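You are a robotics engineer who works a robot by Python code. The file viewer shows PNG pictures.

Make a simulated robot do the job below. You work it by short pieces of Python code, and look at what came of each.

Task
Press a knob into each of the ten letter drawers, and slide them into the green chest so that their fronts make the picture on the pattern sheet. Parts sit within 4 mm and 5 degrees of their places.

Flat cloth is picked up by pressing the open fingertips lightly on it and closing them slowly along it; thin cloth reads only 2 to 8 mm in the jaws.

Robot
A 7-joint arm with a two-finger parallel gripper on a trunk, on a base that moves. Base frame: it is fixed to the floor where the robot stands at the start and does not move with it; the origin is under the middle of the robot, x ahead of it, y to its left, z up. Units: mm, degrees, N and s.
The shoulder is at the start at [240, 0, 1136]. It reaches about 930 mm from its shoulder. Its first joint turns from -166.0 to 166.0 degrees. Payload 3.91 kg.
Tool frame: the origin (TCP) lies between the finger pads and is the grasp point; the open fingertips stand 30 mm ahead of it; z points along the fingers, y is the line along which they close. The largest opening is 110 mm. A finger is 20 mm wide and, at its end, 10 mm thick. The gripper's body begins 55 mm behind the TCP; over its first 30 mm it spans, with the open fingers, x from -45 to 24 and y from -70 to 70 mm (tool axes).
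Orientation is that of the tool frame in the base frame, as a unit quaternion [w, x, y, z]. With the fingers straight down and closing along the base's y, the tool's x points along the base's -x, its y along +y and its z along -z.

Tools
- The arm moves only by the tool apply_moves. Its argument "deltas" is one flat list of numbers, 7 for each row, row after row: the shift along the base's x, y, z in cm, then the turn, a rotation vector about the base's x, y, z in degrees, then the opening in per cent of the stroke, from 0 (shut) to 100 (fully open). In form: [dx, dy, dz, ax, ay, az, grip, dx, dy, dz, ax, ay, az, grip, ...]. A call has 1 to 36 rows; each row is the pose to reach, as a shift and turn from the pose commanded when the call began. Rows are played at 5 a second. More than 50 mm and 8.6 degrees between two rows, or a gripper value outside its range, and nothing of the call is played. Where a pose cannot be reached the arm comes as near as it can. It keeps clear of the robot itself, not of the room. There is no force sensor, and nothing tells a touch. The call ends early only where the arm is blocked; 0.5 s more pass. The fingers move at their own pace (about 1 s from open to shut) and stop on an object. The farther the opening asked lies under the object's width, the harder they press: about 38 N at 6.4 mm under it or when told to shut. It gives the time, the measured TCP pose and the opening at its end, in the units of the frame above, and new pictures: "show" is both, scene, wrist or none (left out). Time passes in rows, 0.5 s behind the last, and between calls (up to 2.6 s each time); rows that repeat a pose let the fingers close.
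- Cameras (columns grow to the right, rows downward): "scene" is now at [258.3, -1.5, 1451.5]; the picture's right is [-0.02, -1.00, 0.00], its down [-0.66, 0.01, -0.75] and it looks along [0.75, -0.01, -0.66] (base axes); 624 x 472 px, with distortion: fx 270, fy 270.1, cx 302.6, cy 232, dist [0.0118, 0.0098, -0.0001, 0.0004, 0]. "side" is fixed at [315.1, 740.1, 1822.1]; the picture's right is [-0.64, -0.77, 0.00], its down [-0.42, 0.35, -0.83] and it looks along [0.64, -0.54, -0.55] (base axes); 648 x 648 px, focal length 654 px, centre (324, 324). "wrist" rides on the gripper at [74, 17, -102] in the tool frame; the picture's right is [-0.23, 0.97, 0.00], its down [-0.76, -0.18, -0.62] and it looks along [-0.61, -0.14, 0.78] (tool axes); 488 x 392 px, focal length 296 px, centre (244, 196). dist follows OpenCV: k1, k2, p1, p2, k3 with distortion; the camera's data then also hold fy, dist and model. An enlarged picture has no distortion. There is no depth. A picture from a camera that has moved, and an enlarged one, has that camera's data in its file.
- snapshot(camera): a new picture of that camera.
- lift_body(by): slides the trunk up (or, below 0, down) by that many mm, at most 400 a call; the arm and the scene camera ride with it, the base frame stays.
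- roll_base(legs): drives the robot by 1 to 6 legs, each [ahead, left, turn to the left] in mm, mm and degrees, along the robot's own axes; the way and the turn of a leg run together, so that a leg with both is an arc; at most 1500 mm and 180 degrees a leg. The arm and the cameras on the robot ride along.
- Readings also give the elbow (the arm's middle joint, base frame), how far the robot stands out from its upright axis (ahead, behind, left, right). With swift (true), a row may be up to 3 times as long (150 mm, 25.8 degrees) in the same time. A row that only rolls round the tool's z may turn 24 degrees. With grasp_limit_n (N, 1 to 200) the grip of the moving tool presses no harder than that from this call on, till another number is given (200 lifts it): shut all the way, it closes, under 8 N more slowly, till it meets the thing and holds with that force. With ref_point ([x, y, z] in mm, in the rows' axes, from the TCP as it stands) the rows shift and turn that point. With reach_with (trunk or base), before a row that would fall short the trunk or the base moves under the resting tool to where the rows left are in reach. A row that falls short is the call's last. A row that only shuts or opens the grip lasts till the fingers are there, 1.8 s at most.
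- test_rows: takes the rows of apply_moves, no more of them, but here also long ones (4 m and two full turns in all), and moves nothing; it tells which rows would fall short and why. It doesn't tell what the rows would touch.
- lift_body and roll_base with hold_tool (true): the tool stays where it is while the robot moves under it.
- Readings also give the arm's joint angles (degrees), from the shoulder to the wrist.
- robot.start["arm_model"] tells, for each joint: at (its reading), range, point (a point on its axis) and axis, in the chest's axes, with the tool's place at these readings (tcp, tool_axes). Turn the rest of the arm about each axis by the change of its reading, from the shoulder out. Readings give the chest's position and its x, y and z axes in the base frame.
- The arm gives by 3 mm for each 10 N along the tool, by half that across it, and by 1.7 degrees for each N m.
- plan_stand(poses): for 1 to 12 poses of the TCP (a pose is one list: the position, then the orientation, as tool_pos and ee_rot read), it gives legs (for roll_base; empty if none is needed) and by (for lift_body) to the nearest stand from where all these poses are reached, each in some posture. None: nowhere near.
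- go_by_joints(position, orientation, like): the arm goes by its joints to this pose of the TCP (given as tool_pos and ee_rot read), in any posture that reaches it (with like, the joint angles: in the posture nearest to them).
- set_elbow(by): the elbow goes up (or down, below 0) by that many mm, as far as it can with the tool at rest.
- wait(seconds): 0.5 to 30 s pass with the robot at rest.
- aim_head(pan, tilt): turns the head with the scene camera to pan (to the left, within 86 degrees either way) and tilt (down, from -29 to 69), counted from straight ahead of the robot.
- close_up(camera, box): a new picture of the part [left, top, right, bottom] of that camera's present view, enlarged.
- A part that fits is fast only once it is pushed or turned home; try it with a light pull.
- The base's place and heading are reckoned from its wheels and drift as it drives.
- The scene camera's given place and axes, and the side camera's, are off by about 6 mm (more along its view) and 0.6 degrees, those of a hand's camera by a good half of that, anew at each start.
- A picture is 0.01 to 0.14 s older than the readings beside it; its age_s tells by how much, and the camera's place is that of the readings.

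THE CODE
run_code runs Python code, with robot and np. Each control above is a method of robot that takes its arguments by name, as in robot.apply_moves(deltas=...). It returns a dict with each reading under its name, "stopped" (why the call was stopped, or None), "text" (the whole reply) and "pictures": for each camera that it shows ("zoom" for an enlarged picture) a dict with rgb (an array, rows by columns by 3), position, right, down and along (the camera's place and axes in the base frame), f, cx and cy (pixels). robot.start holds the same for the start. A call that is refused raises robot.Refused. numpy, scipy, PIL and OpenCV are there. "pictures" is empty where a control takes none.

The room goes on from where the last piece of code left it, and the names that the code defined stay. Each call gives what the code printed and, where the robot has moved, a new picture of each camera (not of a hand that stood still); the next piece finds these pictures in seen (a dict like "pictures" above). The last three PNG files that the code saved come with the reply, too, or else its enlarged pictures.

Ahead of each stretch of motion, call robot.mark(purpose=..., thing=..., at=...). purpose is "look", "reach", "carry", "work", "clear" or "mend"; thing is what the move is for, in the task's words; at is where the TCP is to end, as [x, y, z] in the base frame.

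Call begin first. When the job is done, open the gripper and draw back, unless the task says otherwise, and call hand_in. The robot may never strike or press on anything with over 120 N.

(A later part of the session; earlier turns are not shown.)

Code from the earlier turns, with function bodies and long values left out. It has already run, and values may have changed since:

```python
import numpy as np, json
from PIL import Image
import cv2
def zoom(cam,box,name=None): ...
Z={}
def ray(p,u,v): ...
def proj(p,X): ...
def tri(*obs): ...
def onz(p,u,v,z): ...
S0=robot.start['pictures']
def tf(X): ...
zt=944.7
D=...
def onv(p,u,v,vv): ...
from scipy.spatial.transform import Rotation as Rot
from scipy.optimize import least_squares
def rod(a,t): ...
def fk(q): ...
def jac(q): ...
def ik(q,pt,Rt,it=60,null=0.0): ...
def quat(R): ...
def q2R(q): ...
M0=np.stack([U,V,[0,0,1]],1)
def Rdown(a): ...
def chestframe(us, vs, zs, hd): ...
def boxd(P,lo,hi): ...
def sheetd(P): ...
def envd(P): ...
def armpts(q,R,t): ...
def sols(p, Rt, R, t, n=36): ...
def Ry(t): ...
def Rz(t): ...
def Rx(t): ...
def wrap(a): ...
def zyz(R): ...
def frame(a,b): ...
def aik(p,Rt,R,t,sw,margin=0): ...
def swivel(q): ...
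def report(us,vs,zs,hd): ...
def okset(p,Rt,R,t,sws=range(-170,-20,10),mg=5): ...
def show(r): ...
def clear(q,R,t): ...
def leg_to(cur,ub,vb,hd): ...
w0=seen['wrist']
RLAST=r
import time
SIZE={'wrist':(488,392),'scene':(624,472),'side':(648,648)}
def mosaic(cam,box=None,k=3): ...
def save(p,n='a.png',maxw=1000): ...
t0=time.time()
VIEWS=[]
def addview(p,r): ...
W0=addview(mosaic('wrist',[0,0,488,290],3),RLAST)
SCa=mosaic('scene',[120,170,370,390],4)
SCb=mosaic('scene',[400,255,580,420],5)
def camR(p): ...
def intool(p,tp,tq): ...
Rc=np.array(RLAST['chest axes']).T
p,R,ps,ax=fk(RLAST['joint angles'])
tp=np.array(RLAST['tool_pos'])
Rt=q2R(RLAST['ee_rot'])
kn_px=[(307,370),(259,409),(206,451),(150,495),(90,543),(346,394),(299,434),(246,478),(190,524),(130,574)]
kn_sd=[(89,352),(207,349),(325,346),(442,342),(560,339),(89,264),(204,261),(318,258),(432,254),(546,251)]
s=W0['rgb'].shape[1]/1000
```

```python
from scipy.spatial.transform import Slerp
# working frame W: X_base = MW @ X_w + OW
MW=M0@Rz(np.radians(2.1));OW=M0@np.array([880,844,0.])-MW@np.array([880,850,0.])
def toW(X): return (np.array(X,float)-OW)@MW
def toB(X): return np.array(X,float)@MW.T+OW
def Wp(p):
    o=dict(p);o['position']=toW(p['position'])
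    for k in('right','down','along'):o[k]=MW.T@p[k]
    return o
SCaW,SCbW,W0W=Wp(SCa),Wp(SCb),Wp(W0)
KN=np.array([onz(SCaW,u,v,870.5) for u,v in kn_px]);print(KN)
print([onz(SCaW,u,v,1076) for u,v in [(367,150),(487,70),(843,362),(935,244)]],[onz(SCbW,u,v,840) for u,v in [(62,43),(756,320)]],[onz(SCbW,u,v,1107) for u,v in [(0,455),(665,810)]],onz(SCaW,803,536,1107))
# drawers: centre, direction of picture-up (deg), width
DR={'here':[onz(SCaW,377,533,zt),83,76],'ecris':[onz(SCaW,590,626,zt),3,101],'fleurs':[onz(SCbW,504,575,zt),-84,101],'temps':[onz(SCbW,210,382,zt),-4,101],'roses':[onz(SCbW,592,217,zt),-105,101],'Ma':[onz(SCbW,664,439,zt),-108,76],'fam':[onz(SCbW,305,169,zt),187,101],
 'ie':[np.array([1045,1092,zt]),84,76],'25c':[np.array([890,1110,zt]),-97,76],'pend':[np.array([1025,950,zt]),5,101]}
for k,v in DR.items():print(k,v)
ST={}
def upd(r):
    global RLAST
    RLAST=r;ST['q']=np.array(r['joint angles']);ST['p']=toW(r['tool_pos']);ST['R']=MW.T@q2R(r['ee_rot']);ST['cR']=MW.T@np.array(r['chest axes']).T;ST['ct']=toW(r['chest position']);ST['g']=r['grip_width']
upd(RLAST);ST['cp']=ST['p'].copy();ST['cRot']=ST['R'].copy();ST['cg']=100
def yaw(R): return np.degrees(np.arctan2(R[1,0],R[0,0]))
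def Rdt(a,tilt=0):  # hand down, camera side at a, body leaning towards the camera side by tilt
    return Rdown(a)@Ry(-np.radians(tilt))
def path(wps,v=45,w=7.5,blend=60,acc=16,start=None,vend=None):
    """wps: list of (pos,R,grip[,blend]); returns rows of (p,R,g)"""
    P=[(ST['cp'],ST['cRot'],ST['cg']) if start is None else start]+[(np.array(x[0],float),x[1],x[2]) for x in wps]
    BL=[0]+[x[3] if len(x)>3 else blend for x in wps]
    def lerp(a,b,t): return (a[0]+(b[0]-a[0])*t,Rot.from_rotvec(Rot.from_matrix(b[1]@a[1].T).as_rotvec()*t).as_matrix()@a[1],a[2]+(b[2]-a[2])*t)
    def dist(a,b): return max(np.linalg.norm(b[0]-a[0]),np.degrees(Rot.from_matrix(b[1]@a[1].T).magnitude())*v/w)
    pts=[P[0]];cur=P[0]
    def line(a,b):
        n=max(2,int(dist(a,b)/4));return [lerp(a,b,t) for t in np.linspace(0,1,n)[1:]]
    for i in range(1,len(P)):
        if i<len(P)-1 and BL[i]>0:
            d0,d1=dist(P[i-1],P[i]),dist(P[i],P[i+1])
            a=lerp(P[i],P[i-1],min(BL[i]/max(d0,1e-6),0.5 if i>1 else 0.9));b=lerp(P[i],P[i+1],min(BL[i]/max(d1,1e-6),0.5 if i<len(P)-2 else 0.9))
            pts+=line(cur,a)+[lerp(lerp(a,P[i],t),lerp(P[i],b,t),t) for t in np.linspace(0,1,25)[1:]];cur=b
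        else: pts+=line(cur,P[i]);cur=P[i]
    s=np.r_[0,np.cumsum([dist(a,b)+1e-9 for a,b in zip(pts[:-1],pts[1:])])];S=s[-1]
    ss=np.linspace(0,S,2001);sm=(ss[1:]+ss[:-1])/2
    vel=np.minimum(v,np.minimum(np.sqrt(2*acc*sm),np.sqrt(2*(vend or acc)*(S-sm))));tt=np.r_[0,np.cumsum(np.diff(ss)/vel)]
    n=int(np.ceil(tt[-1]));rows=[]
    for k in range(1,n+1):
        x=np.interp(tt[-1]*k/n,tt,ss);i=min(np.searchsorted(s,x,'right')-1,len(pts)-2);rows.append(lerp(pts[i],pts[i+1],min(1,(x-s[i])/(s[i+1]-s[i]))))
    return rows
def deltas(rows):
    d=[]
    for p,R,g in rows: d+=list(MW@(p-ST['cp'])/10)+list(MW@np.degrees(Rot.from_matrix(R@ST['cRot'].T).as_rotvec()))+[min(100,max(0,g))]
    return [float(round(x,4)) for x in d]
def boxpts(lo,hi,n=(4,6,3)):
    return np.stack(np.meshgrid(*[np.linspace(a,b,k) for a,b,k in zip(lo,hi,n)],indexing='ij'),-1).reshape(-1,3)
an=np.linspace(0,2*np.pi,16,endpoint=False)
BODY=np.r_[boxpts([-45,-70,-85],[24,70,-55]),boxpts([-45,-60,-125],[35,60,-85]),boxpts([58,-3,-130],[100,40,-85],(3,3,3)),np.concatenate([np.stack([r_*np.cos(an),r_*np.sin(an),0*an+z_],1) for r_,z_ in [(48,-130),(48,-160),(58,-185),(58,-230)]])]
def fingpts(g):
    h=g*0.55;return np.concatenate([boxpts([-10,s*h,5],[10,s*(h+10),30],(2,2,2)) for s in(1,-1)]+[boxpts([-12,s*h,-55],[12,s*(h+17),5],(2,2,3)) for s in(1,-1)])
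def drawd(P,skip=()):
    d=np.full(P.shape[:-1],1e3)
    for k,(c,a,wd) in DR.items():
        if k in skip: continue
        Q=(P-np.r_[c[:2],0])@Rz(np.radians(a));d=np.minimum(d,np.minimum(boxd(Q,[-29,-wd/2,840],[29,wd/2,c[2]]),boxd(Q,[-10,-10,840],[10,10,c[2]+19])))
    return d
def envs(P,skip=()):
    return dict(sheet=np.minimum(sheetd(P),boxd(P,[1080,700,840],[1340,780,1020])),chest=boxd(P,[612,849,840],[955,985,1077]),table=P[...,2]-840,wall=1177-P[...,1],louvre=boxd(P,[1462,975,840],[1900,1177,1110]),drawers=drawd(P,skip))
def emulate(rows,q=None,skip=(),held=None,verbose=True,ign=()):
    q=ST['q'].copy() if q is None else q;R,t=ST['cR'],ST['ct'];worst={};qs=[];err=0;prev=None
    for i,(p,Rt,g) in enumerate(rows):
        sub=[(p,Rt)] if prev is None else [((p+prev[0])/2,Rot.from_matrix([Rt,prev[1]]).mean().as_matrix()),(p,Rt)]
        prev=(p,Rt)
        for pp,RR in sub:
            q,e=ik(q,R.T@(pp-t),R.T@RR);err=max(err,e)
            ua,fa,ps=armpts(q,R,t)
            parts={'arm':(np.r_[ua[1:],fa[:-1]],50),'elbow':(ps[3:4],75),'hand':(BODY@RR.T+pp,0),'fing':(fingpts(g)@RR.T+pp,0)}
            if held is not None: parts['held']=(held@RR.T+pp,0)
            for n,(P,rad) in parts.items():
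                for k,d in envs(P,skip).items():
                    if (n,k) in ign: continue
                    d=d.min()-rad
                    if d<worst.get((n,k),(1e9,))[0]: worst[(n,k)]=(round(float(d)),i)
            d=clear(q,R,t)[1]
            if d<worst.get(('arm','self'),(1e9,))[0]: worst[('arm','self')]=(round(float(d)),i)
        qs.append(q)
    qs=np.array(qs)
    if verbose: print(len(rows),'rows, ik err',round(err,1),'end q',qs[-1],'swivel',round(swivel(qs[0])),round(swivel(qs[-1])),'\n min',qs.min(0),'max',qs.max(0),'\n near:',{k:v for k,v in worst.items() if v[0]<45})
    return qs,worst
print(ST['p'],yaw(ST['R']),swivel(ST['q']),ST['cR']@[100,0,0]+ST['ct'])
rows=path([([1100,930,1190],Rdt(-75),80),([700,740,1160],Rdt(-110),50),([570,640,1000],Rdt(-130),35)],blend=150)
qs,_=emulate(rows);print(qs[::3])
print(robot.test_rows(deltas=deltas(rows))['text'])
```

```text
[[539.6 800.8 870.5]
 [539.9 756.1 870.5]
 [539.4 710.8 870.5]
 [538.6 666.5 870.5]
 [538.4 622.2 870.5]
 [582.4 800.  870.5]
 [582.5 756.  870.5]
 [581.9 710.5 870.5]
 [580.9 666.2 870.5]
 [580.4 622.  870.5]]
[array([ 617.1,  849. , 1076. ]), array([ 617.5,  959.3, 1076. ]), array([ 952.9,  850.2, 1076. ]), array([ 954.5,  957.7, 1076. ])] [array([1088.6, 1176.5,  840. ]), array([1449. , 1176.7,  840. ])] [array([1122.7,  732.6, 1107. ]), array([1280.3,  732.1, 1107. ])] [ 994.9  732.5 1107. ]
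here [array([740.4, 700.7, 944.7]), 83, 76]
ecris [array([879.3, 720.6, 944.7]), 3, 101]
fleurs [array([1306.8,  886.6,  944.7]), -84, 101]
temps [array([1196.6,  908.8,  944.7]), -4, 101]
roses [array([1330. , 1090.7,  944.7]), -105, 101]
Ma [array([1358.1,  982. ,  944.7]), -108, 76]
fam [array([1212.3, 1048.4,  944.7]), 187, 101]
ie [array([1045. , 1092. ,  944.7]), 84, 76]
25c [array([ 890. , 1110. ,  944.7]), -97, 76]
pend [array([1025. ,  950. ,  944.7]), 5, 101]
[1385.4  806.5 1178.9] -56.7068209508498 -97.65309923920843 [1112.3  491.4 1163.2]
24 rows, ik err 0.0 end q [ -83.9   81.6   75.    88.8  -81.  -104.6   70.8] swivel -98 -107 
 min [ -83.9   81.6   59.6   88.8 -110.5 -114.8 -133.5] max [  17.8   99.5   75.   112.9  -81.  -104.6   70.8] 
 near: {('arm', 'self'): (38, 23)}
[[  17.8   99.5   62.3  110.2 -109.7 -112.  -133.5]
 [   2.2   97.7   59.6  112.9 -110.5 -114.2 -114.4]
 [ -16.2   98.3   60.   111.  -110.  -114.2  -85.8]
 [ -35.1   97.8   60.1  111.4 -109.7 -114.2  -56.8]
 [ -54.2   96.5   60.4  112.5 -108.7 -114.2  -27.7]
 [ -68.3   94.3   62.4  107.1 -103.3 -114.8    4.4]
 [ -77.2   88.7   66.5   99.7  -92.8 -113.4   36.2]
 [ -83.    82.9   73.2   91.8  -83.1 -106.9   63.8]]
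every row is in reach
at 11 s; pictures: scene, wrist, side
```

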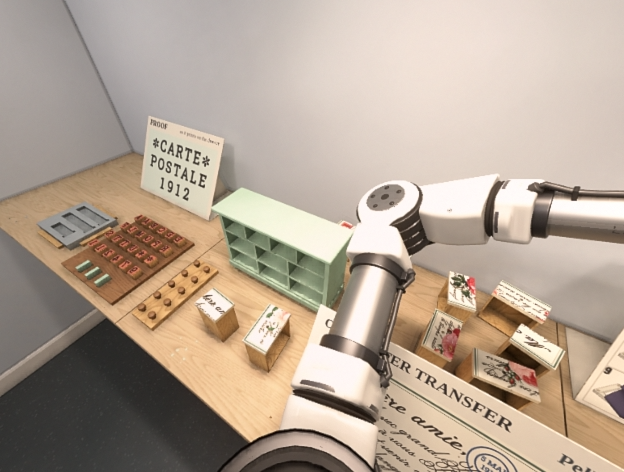

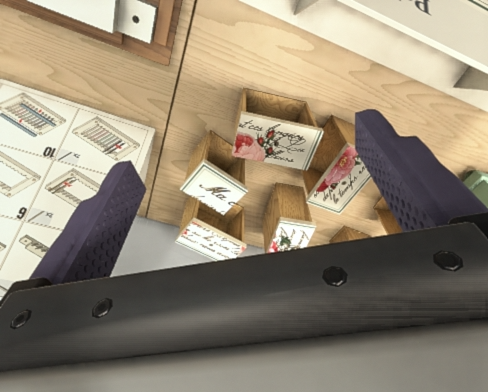

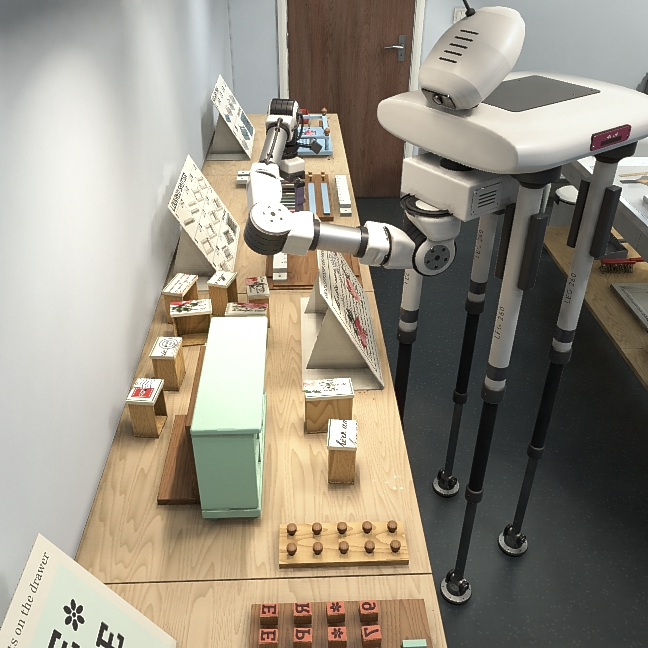

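```python
for sw in (-90,-80,-70,-65,-60):
    for q in aik(ST['p'],ST['R'],ST['cR'],ST['ct'],sw)[:1]: print(sw,q,ST['cR']@fk(q)[2][3]+ST['ct'])
LOG=[]
def stat(r):
    upd(r);LOG.append(r['joint angles'])
    print('t',r['t'],'p',ST['p'],'err',ST['p']-ST['cp'],'rot err',np.degrees(Rot.from_matrix(ST['R']@ST['cRot'].T).as_rotvec()),'g',r['grip_width'],'\n q',ST['q'],'sw',round(swivel(ST['q'])),'elbow',toW(r['elbow']),'trunk',r['trunk travel left (down, up)'],r['stopped'],{k:v for k,v in r.items() if k not in KEYS})
KEYS=set(robot.start)|{'text','pictures'}
def go(rows,**kw):
    r=robot.apply_moves(deltas=deltas(rows),**kw);ST['cp'],ST['cRot'],ST['cg']=rows[-1][0].copy(),rows[-1][1].copy(),rows[-1][2];stat(r);return r
def mark(purpose,thing,at): robot.mark(purpose=purpose,thing=thing,at=[float(round(x,1)) for x in toB(at)])
mark('reach','first knob (elbow up to pass over the pattern sheet)',ST['p'])
r=robot.set_elbow(by=110);stat(r)
```

```text
-90 [  16.2  105.6   66.6  109.8 -113.4 -105.6 -132.4] [1041.5  828.5 1273.5]
-80 [  13.1  113.2   71.3  109.8 -118.4  -98.2 -128.7] [1030.   808.9 1315.6]
-70 [  10.5  121.1   75.9  109.8 -123.8  -91.2 -124.5] [1025.2  784.5 1356.4]
t 11.9 p [1385.5  807.  1178.5] err [ 0.2  0.5 -0.4] rot err [ 0.1 -0.   0.2] g 109.7 
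 q [  10.9  120.4   75.4  109.8 -123.3  -91.9 -125.3] sw -71 elbow [1022.   788.1 1350.5] trunk [-678.0, 4.0] None {}
at 12 s; pictures: scene, wrist, side
```

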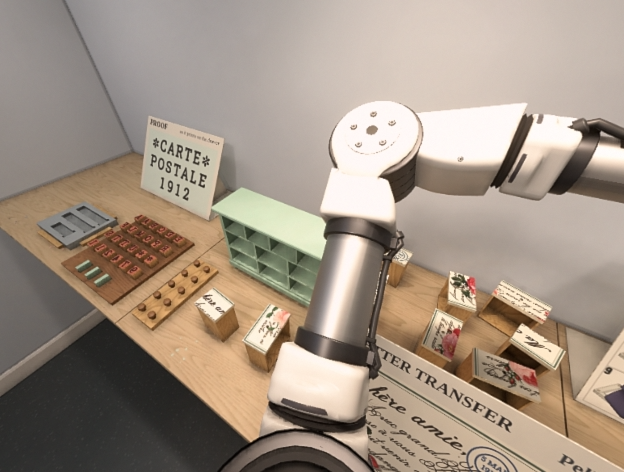

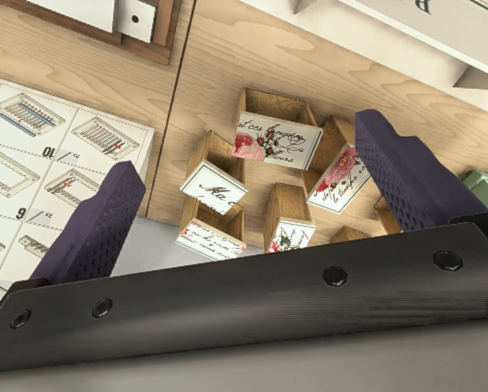

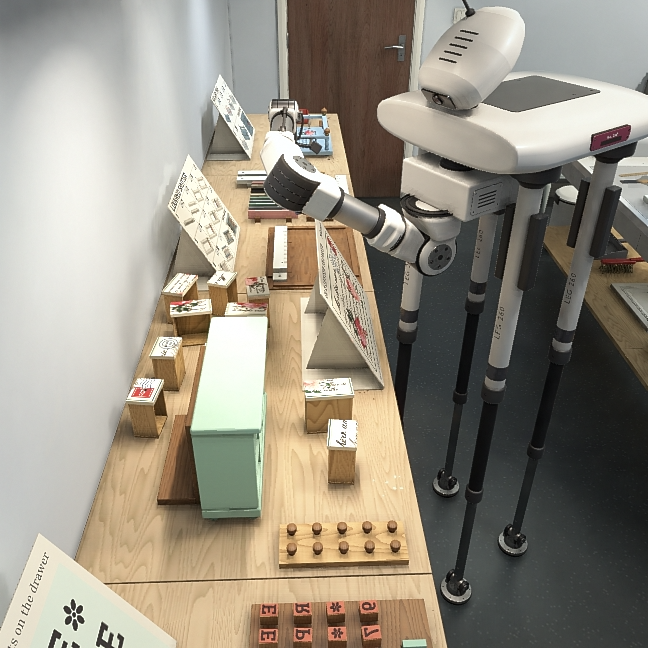

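```python
rows=path([([1200,900,1185],Rdt(-62),85),([1030,930,1185],Rdt(-75),65)],blend=120)
qs,_=emulate(rows)
mark('reach','first knob on the tray',[1030,930,1185])
r=go(rows);print('emul',qs[-1])
W1=addview(mosaic('wrist',[0,0,488,290],3),r);save(W1,'a.png')
```

```text
12 rows, ik err 0.0 end q [ -30.8  103.1   65.6  104.  -109.6 -109.6  -61. ] swivel -71 -94 
 min [ -30.8  103.1   65.6  104.  -123.2 -109.6 -124.3] max [   9.8  120.1   74.9  112.  -109.6  -92.2  -61. ] 
 near: {}
t 14.7 p [1029.4  929.9 1185.6] err [-0.6 -0.1  0.6] rot err [-0.  -0.1  0.2] g 72.2 
 q [ -33.   107.6   69.2  103.9 -113.  -104.8  -59. ] sw -88 elbow [ 812.7  659.5 1281.3] trunk [-678.0, 4.0] None {"joints allow a turn about the tool's z of": [230.0, -120.0]}
emul [ -30.8  103.1   65.6  104.  -109.6 -109.6  -61. ]
at 15 s; pictures: scene, wrist, side, a.png
```

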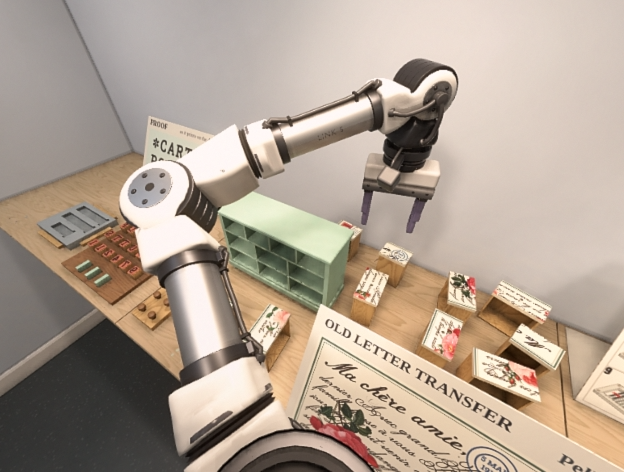

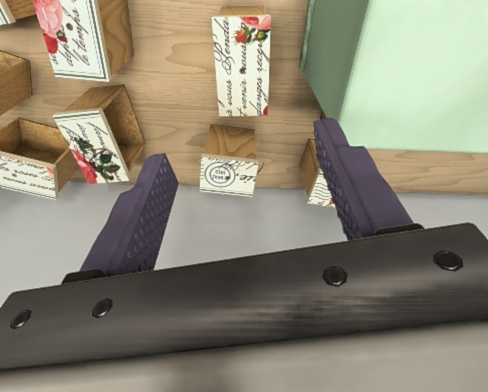

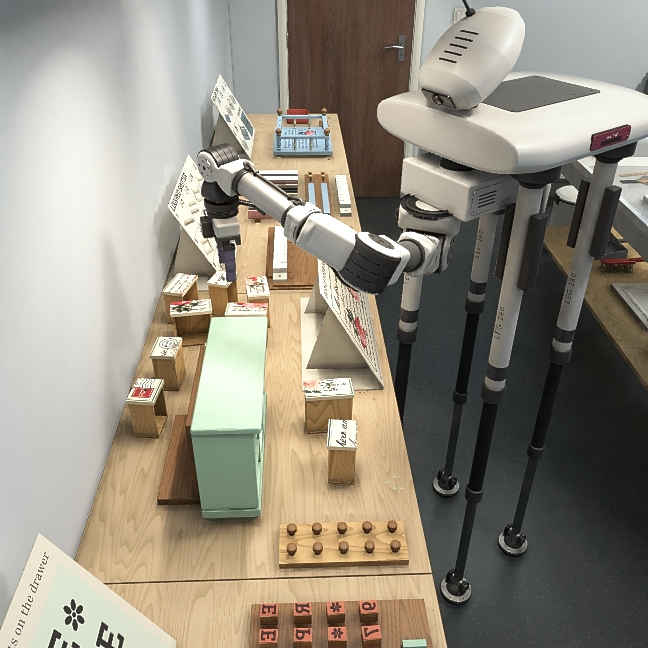

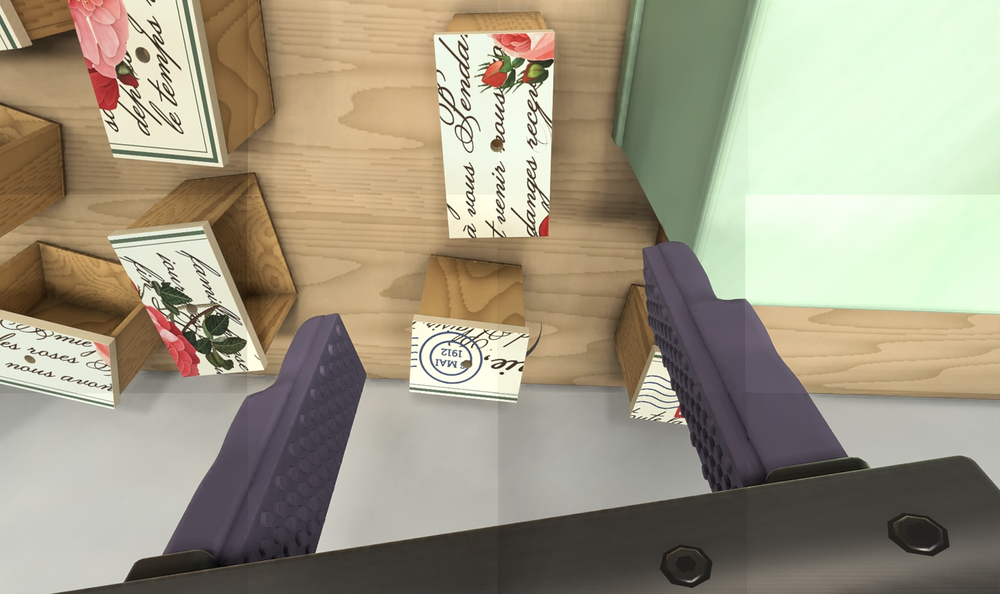

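```python
W1W=Wp(W1);s=1.464
SCc=mosaic('scene',[330,210,420,330],5);SCcW=Wp(SCc)
def rect(p,c,z=zt):
    P=np.array([onz(p,u,v,z) for u,v in c]);return P.mean(0),[round(np.linalg.norm(P[i]-P[(i+1)%4]),1) for i in range(4)],round(np.degrees(np.arctan2(*(P[1]-P[0]+P[2]-P[3])[1::-1])),1)
print('pend',rect(W1W,[(555*s,34*s),(434*s,35*s),(449*s,238*s),(549*s,236*s)]),onz(W1W,497*s,145*s,zt))
print('ie',rect(W1W,[(529*s,334*s),(412*s,321*s),(409*s,392*s),(517*s,403*s)]),onz(W1W,466*s,364*s,zt))
print('temps',onz(W1W,143*s,55*s,zt),'roses',onz(W1W,30*s,359*s,zt),'25c corner',onz(W1W,634*s,419*s,zt))
rows=path([([720,740,1170],Rdt(-112),45),([581,622,1030],Rdt(-130),34,50),([581,622,945],Rdt(-130),34)],blend=150)
qs,_=emulate(rows)
mark('reach','first knob on the tray',[581,622,945])
r=go(rows);print('emul',qs[-1])
W2=addview(mosaic('wrist',[0,0,488,290],3),r);save(W2,'a.png');save(SCc,'b.png')
```

```text
pend (array([1030.9,  946.5,  944.7]), [np.float64(58.6), np.float64(103.5), np.float64(59.0), np.float64(102.7)], np.float64(2.9)) [1030.9  946.1  944.7]
ie (array([1046.8, 1090. ,  944.7]), [np.float64(76.8), np.float64(58.6), np.float64(77.3), np.float64(58.6)], np.float64(-5.2)) [1047.4 1089.9  944.7]
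temps [1207.1  910.   944.7] roses [1344.2 1097.   944.7] 25c corner [ 924.3 1134.4  944.7]
18 rows, ik err 0.0 end q [ -88.2   76.8   78.9   93.   -77.1 -101.5   71.2] swivel -89 -107 
 min [ -88.2   76.8   61.1   92.9 -112.9 -115.   -57.4] max [ -34.   107.4   78.9  109.8  -77.1 -101.5   71.2] 
 near: {('arm', 'self'): (29, 17)}
t 18.7 p [581.7 623.3 943.9] err [ 0.7  1.3 -1.1] rot err [-0.2  0.1  0.1] g 37.5 
 q [-89.4  88.1  90.4  93.3 -87.9 -89.9  69.4] sw -91 elbow [ 790.5  326.8 1151.9] trunk [-678.0, 4.0] None {"joints allow a turn about the tool's z of": [100.0, -240.0]}
emul [ -88.2   76.8   78.9   93.   -77.1 -101.5   71.2]
at 19 s; pictures: scene, wrist, side, a.png, b.png
```

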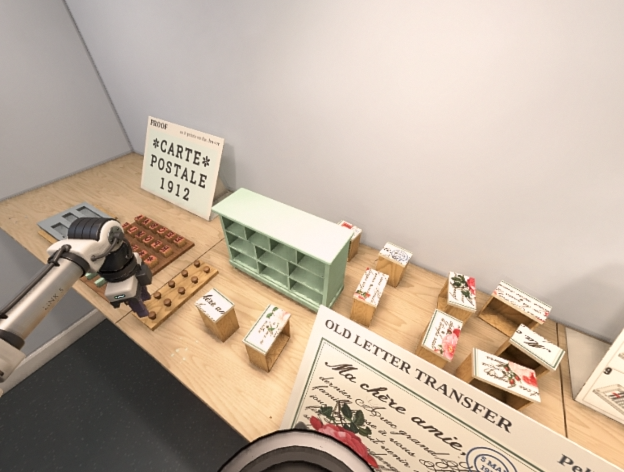

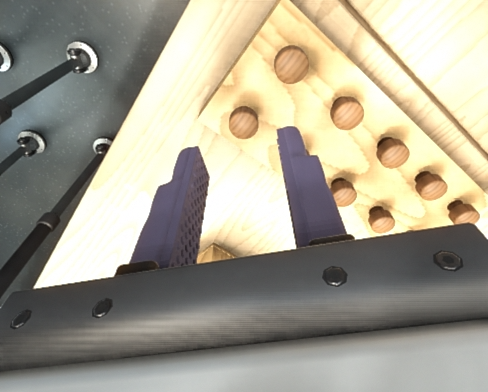

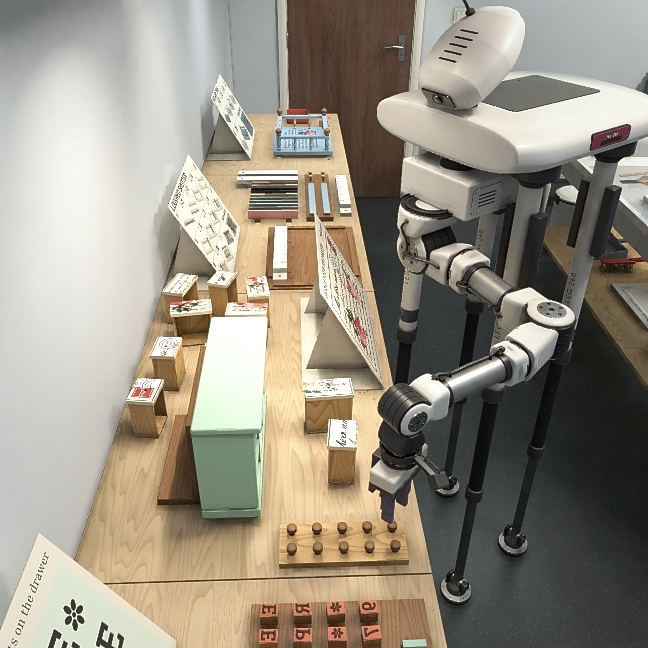

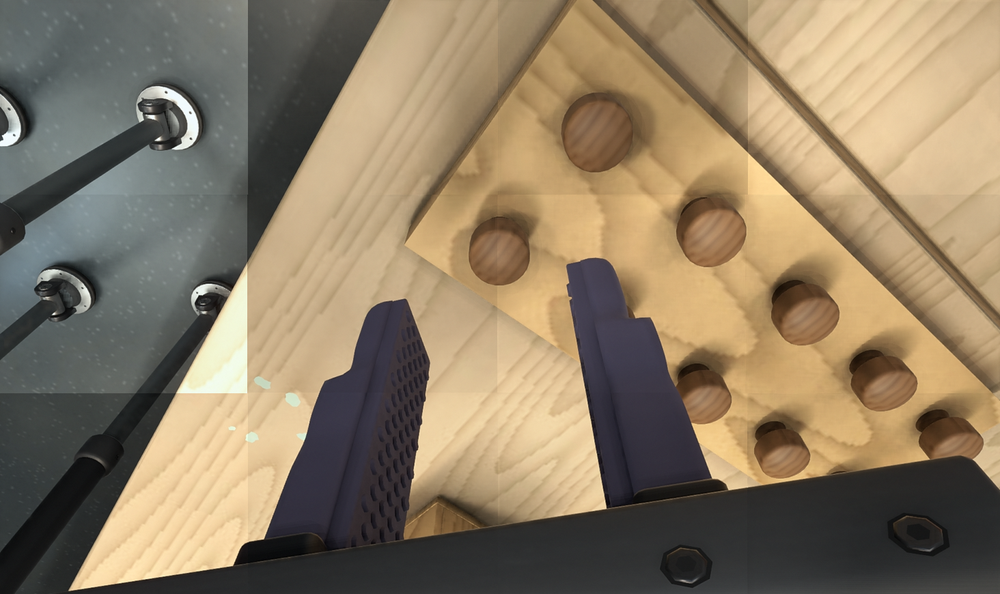

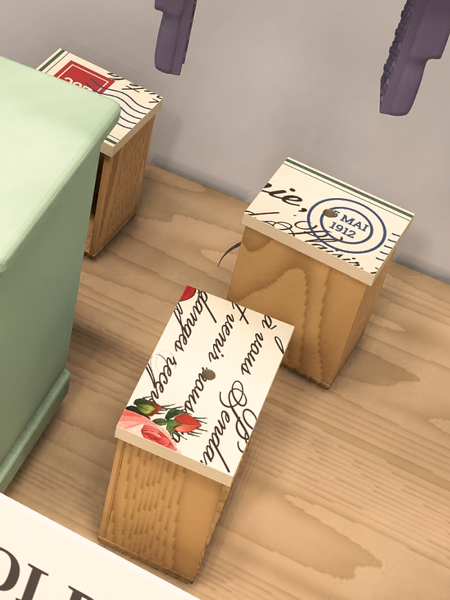

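```python
def crop(p,cx,cy,h=70,k=3,grid=True,gamma=1):
    x0,y0=int(cx-h),int(cy-h);im=np.zeros((2*h,2*h,3),np.uint8);src=p['rgb'][max(y0,0):y0+2*h,max(x0,0):x0+2*h]
    im[max(-y0,0):max(-y0,0)+src.shape[0],max(-x0,0):max(-x0,0)+src.shape[1]]=src
    im=(255*(im/255.)**gamma).astype(np.uint8)
    im=cv2.resize(im,None,fx=k,fy=k,interpolation=cv2.INTER_CUBIC)
    if grid:
        for x in range((x0//20+1)*20,x0+2*h,20): cv2.line(im,((x-x0)*k,0),((x-x0)*k,6),(255,255,0),1);cv2.putText(im,str(x),((x-x0)*k-12,17),0,0.35,(0,255,255),1)
        for y in range((y0//20+1)*20,y0+2*h,20): cv2.line(im,(0,(y-y0)*k),(6,(y-y0)*k),(255,255,0),1);cv2.putText(im,str(y),(8,(y-y0)*k+4),0,0.35,(0,255,255),1)
    return im
cs=[(W0,350,545),(W1,465,520),(W2,560,500),(W0,1135,385),(W1,1010,405),(W2,890,435)]
ims=[crop(p,x,y,80,2,gamma=0.6) for p,x,y in cs]
save(np.vstack([np.hstack(ims[:3]),np.hstack(ims[3:])]),'a.png')
F2=mosaic('wrist',[140,30,340,200],5);save(F2,'b.png')
```

```text
at 19 s; pictures: a.png, b.png
```

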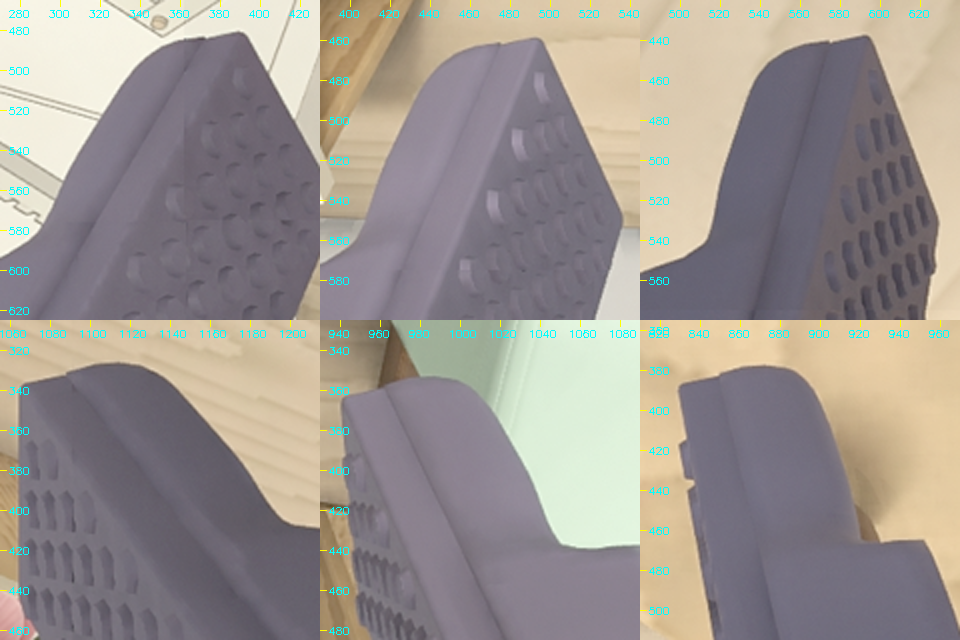

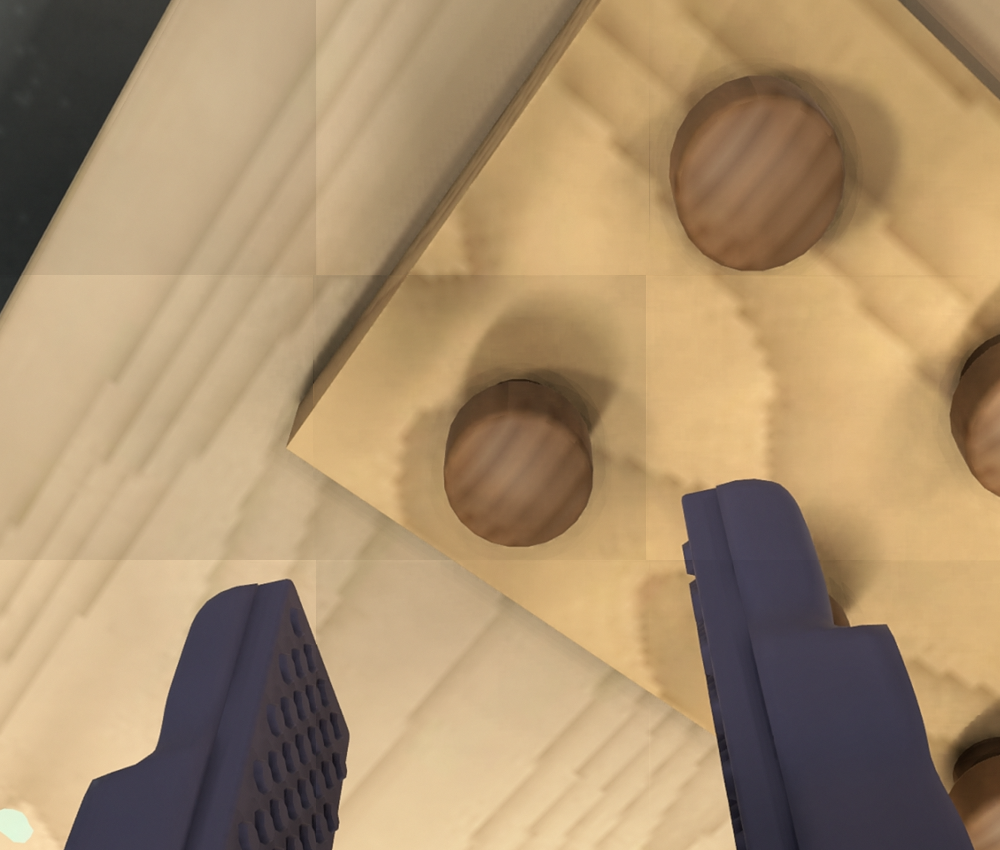

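```python
np.set_printoptions(precision=2,suppress=True,linewidth=160)
for p in (W0,W1,W2):
    a,b=intool(p,p['tp'],p['tq']);print(a,np.round(b.T,4).tolist())
RC0=Rot.from_matrix([intool(p,p['tp'],p['tq'])[1] for p in (W0,W1,W2)]+[intool(S0['wrist'],robot.start['tool_pos'],robot.start['ee_rot'])[1]]).mean().as_matrix()
TC0=np.array([74.4,17.3,-101.8])
def camproj(p,Rc,tc,X):
    Y=(np.atleast_2d(X)-tc)@Rc;return np.stack([p['cx']+p['f']*Y[:,0]/Y[:,2],p['cy']+p['f']*Y[:,1]/Y[:,2]],1)
GS=[109.7,72.2,37.5]
notch=[[(372,483),(1088,331)],[(475,461),(962,359)],[(574,441),(850,381)]]
cor=[[(392,480),(1064,337)],[(496,458),(940,363)],[(594,437),(829,386)]]
def fres(Rc,tc,a):
    r=[]
    for g,n,c in zip(GS,notch,cor):
        for s,i in((-1,0),(1,1)):
            r+=list(camproj(W0,Rc,tc,[a[0],s*(g/2+a[1]),a[2]])[0]-n[i]);r+=list(camproj(W0,Rc,tc,[a[3],s*(g/2+a[4]),a[5]])[0]-c[i])
    r+=list(camproj(W0,Rc,tc,[-a[3],-(72.2/2+a[4]),a[5]])[0]-(536,547))+list(camproj(W0,Rc,tc,[-a[3],-(37.5/2+a[4]),a[5]])[0]-(629,530))
    return np.r_[np.array(r)/1.0,(a-[9.7,4,29.7,9.7,0.7,29.8])/[0.5,2,0.5,0.5,1,0.4]]
def f(x): return np.r_[fres(RC0@Rot.from_rotvec(np.radians(x[:3])).as_matrix(),TC0+x[3:6],x[6:]),x[:3]/0.35,x[3:6]/3]
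sol=least_squares(f,np.r_[np.zeros(6),9.7,4,29.7,9.7,0.7,29.8]);print(sol.x,np.abs(sol.fun).max(),np.sqrt(np.diag(np.linalg.inv(sol.jac.T@sol.jac))))
RC=RC0@Rot.from_rotvec(np.radians(sol.x[:3])).as_matrix();TC=TC0+sol.x[3:6]
def wcam(p,tp=None,Rt=None):
    tp=toW(p['tp']) if tp is None else tp;Rt=MW.T@camR(p)@RC0.T if Rt is None else Rt
    o=dict(p);R=Rt@RC;o['position']=tp+Rt@TC;o['right'],o['down'],o['along']=R.T;return o
for n,a,b in [('temps',(705,375),(143,55)),('roses',(432,502),(30,359))]:
    print(n,tri((wcam(W0),a[0]*s,a[1]*s),(wcam(W1),b[0]*s,b[1]*s)))
F2['tp']=W2['tp']
print(onz(wcam(F2),519,472,869),onz(wcam(F2),761,183,869),onz(wcam(F2),288,446,852))
```

```text
[ 74.7   17.57 -99.7 ] [[-0.2239, 0.9746, 0.0009], [-0.7631, -0.1748, -0.6223], [-0.6062, -0.1401, 0.7829]]
[ 76.58  18.26 -99.94] [[-0.2277, 0.9738, 0.0011], [-0.7623, -0.1776, -0.6225], [-0.6059, -0.1426, 0.7826]]
[  76.32   16.77 -100.3 ] [[-0.2268, 0.9739, -0.0009], [-0.7613, -0.1779, -0.6236], [-0.6075, -0.1408, 0.7818]]
[ 0.02 -0.03  0.06 -0.65  1.46  2.13  9.78  4.08 29.5   9.48  0.72 29.89] 1.1055733776781835 [0.32 0.23 0.09 0.8  0.63 0.61 0.21 0.15 0.38 0.09 0.13 0.34]
temps (array([1201.2 ,  910.18,  952.42]), [0.7272944296796728, 0.7272944296797573])
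roses (array([1335.84, 1093.11,  951.56]), [0.5964955039223532, 0.5964955039226209])
[584.76 627.17 869.  ] [540.85 628.03 869.  ] [607.02 604.28 852.  ]
at 19 s; pictures: none, as the robot has not moved
```

```python
SDh=mosaic('side',[360,480,420,560],6);SCh=mosaic('scene',[115,275,185,340],6)
save(np.hstack([SDh['rgb'],np.vstack([SCh['rgb'],np.zeros((90,420,3),np.uint8)])]),'a.png')
save(np.hstack([crop(Z['dr1'],496,229,30,5),crop(Z['dr1'],446,329,30,5),crop(SCa,131,627,30,5)]),'b.png')
```

```text
at 19 s; pictures: a.png, b.png
```

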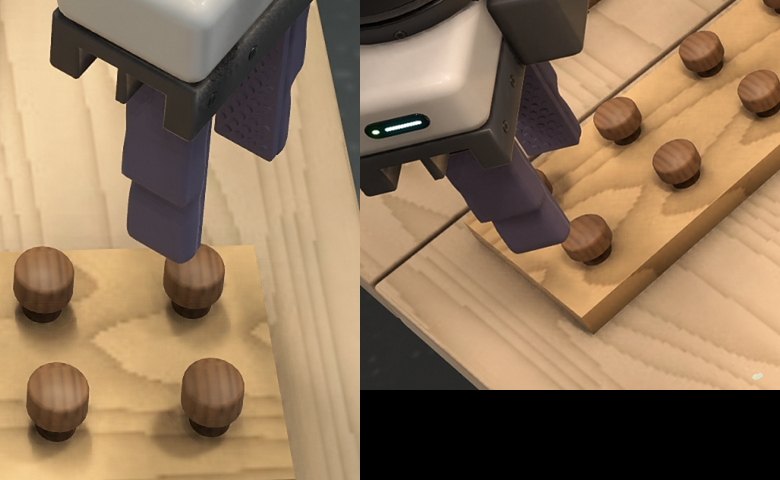

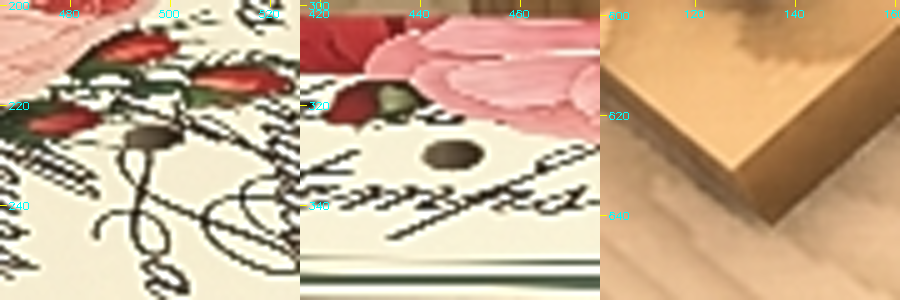

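```python
s=1.464
def S(u,v): return (u*s,v*s)
OBS={
'h_fleurs':[('sc',SCb,(504,575)),('w0',W0,S(567,295)),('sd',Z['dr1'],(496.5,226.5))],
'h_temps':[('sc',SCb,(210,382)),('w0',W0,S(705,375)),('w1',W1,S(143,55)),('sd',Z['dr1'],(446.5,330))],
'h_roses':[('sc',SCb,(592,217)),('w0',W0,S(432,502)),('w1',W1,S(30,359)),('sd',Z['dr1'],(140,212))],
'h_Ma':[('sc',SCb,(664,439)),('w0',W0,S(441,391))],
'h_pend':[('sc',SCc,(208,374)),('w1',W1,S(497,145))],
'h_ie':[('sc',SCc,(330,213)),('w1',W1,S(466,364)),('sd',Z['dr2'],(329,114))],
'h_here':[('sc',SCa,(377,533)),('sd',Z['dr3'],(364,340))],
'h_ecris':[('sc',SCa,(590,626)),('sd',Z['dr3'],(290,102))],
'h_famA':[('sc',SCb,(231,233)),('w1',W1,S(203,224)),('sd',Z['dr1'],(286,338))],
'h_famB':[('sc',SCb,(245,80)),('w1',W1,S(262,370)),('sd',Z['dr1'],(96,356))],
'h_25cA':[('sc',SCc,(163,98)),('w1',W1,S(634,419)),('sd',Z['dr2'],(177,287))],
't_C':[('sc',SCa,(127.5,631)),('sd',Z['kn'],(592,238)),('w2',F2,(288,446))],
't_B':[('sc',SCa,(50,568)),('sd',Z['kn'],(621,414))],
'b_C':[('sc',SCa,(135.5,642))],
'k9':[('sc',SCa,(129,574)),('sd',Z['kn'],(546,251)),('w2',F2,(519,472))],
'k4':[('sc',SCa,(90,543)),('sd',Z['kn'],(560,339)),('w2',F2,(761,183))],
'k0':[('sc',SCa,(307,370)),('sd',Z['kn'],(89,352)),('w2',W2,S(955,446))],
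'k2':[('sc',SCa,(206,451)),('sd',Z['kn'],(325,346)),('w2',W2,S(809,320))],
}
del OBS['b_C']
names=list(OBS);cams=['sc','sd','w0','w1','w2']
def base_pose(c):
    if c=='sc': return toW(SCa['position']),MW.T@camR(SCa)
    if c=='sd': return M0.T@Z['dr1']['position'],M0.T@camR(Z['dr1'])
    p=wcam({'w0':W0,'w1':W1,'w2':W2}[c]);return p['position'],camR(p)
BP={c:base_pose(c) for c in cams}
def campose(x,c):
    i=cams.index(c);d=x[6*i:6*i+6];t,R=BP[c]
    if c[0]=='w': R=R@Rot.from_rotvec(np.radians(x[30:33])).as_matrix()
    return t+d[3:],Rot.from_rotvec(np.radians(d[:3])).as_matrix()@R
def mk(x,c,p):
    t,R=campose(x,c);o=dict(p);o['position']=t;o['right'],o['down'],o['along']=R.T;return o
x0=np.zeros(33)
X0=np.array([tri(*[(mk(x0,c,p),*uv) for c,p,uv in OBS[n]])[0] for n in names])
SIG={'sc':[.6,.6,.6,6,6,6],'sd':[.6,.6,3,30,30,6],'w0':[.15,.15,.15,1,1,1],'w1':[.15,.15,.15,1,1,1],'w2':[.15,.15,.15,1,1,1]}
def f(x):
    X=x[33:].reshape(-1,3);r=[x[6*i:6*i+6]/SIG[c] for i,c in enumerate(cams)]+[x[30:33]/0.3]
    for n,P in zip(names,X):
        for c,p,uv in OBS[n]: r.append((proj(mk(x,c,p),P)[0]-uv)/(3 if n[0]=='k' else 1.2))
    for g in 'htk':
        z=np.array([P[2] for n,P in zip(names,X) if n[0]==g]);r.append((z-z.mean())/0.2)
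    return np.concatenate(r)
sol=least_squares(f,np.r_[x0,X0.ravel()]);XB=sol.x
print(sol.x[:30].reshape(5,6),sol.x[30:33],np.sqrt(np.mean(sol.fun**2)),np.abs(sol.fun).max())
sg=np.sqrt(np.diag(np.linalg.inv(sol.jac.T@sol.jac)))[33:].reshape(-1,3)
for n,P,e in zip(names,sol.x[33:].reshape(-1,3),sg):print(n,P,e)
```

```text
[[ 0.11  0.18 -0.21  4.8  -0.57  9.35]
 [-0.5  -0.03 -0.52  9.83 15.67 -2.  ]
 [ 0.02  0.05  0.05 -0.03 -0.14  0.32]
 [-0.06 -0.11 -0.02 -0.1   0.56 -1.17]
 [ 0.06  0.02 -0.08 -0.02 -0.42  0.64]] [ 0.03 -0.14  0.17] 0.5617903239760869 1.8604590076399556
h_fleurs [1311.58  886.7   953.44] [1.52 1.47 1.3 ]
h_temps [1201.39  909.82  953.4 ] [1.39 1.36 1.29]
h_roses [1335.88 1091.08  953.37] [1.76 1.86 1.3 ]
h_Ma [1362.8   982.03  953.5 ] [1.68 1.71 1.3 ]
h_pend [1030.49  945.93  953.44] [1.13 1.17 1.3 ]
h_ie [1046.99 1085.45  953.43] [1.3  1.39 1.3 ]
h_here [742.36 703.37 953.4 ] [1.18 1.12 1.29]
h_ecris [882.27 722.66 953.4 ] [1.17 1.1  1.29]
h_famA [1195.15  993.76  953.42] [1.4  1.43 1.3 ]
h_famB [1183.02 1094.1   953.41] [1.46 1.59 1.3 ]
h_25cA [ 929.55 1127.71  953.52] [1.35 1.39 1.3 ]
t_C [602.21 602.13 863.05] [1.25 1.17 1.56]
t_B [518.54 603.21 862.99] [1.41 1.32 1.56]
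k9 [581.3  623.9  879.53] [1.21 1.15 1.46]
k4 [539.82 624.84 879.54] [1.17 1.15 1.46]
k0 [542.04 803.94 879.5 ] [1.36 1.64 1.45]
k2 [541.01 714.56 879.53] [1.28 1.38 1.45]
at 19 s; pictures: none, as the robot has not moved
```

```python
np.set_printoptions(precision=1,suppress=True,linewidth=160)
PTS=dict(zip(names,XB[33:].reshape(-1,3)));zt=953.4;ZTAB=850
for k in DR:
    if 'h_'+k in PTS: DR[k][0]=PTS['h_'+k].copy()
def scam(p): return mk(XB,'sc',p)
def dcam(p): return mk(XB,'sd',p)
DR['fam'][0]=onz(scam(SCb),305,169,zt);DR['25c'][0]=onz(dcam(Z['dr2']),217,351,zt)
RC=RC@Rot.from_rotvec(np.radians(XB[30:33])).as_matrix()
KN=np.array([onz(scam(SCa),u,v,879.5) for u,v in kn_px]);print(KN)
print('chest',[tri((scam(SCa),*a),(dcam(Z['side_chest']),*b)) for a,b in [((369,149),(440,359)),((487,71),(243,365)),((843,360),(457,50))]])
print('sheet',tri((scam(SCa),803,536),(dcam(Z['side_sheet']),260,305)),'wall',[onz(scam(SCb),u,v,850) for u,v in [(62,43),(756,320)]],'edge',onz(scam(SCa),270,870,850))
for k,(p,c) in D.items(): print(k,rect(dcam(p),c,zt),DR[k][0])
print(rect(dcam(Z['dr3']),[(281,408),(439,415),(443,275),(292,268)],zt),rect(dcam(Z['dr3']),[(171,156),(424,140),(405,51),(160,66)],zt))
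rows=path([([580.6,623,897.5],Rdt(-130),34)],v=25)
mark('reach','first knob on the tray',[580.6,623,897.5])
r=go(rows)
F3=addview(mosaic('wrist',[160,70,320,230],5),r)
SDh=mosaic('side',[360,480,420,560],6);SCh=mosaic('scene',[115,275,185,340],6)
save(np.hstack([SDh['rgb'],np.vstack([SCh['rgb'],np.zeros((90,420,3),np.uint8)])]),'a.png');save(F3,'b.png')
```

```text
[[541.  804.8 879.5]
 [541.2 759.8 879.5]
 [540.6 714.2 879.5]
 [539.8 669.8 879.5]
 [539.5 625.2 879.5]
 [584.1 803.7 879.5]
 [584.2 759.4 879.5]
 [583.4 713.8 879.5]
 [582.4 669.3 879.5]
 [581.8 624.9 879.5]]
chest [(array([ 620.1,  851.9, 1085.6]), [1.7098673629904855, 1.709867362990791]), (array([ 619.5,  964.4, 1084.5]), [0.3199598992329487, 0.31995989923251844]), (array([ 956.2,  849.9, 1085.1]), [2.772216226831922, 2.772216226832061])]
sheet (array([ 998.1,  735.7, 1112.8]), [0.022417913225129673, 0.02241791322541687]) wall [array([1093.8, 1177.9,  850. ]), array([1454. , 1175.5,  850. ])] edge [780.4 558.3 850. ]
25c (array([ 889.4, 1104.2,  953.4]), [np.float64(57.0), np.float64(74.9), np.float64(56.9), np.float64(75.3)], np.float64(-96.6)) [ 889.2 1104.8  953.4]
ie (array([1045.9, 1085. ,  953.4]), [np.float64(57.3), np.float64(75.3), np.float64(57.0), np.float64(74.8)], np.float64(-95.5)) [1047.  1085.4  953.4]
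fam (array([1217.5, 1048.7,  953.4]), [np.float64(99.9), np.float64(56.7), np.float64(101.7), np.float64(58.1)], np.float64(-82.2)) [1217.7 1049.7  953.4]
temps (array([1202. ,  908.2,  953.4]), [np.float64(103.9), np.float64(53.9), np.float64(100.8), np.float64(54.0)], np.float64(-94.4)) [1201.4  909.8  953.4]
roses (array([1335.6, 1091. ,  953.4]), [np.float64(56.0), np.float64(98.3), np.float64(57.9), np.float64(101.3)], np.float64(-105.0)) [1335.9 1091.1  953.4]
Ma (array([1363.6,  982.4,  953.4]), [np.float64(56.2), np.float64(74.2), np.float64(57.3), np.float64(71.2)], np.float64(-108.4)) [1362.8  982.   953.5]
fleurs (array([1312.5,  886.4,  953.4]), [np.float64(56.7), np.float64(99.4), np.float64(57.1), np.float64(99.7)], np.float64(-83.5)) [1311.6  886.7  953.4]
(array([742.3, 703.6, 953.4]), [np.float64(56.8), np.float64(74.8), np.float64(57.0), np.float64(75.1)], np.float64(-96.2)) (array([881.7, 722.7, 953.4]), [np.float64(100.6), np.float64(57.3), np.float64(100.8), np.float64(57.2)], np.float64(-86.7))
t 19.8 p [580.2 624.3 896.9] err [-0.4  1.3 -0.6] rot err [-0.2  0.1  0.1] g 37.5 
 q [-89.1  84.   93.9  92.1 -83.7 -86.6  69.9] sw -92 elbow [ 791.5  328.1 1129.5] trunk [-678.0, 4.0] None {"joints allow a turn about the tool's z of": [100.0, -250.0]}
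at 20 s; pictures: scene, wrist, side, a.png, b.png
```

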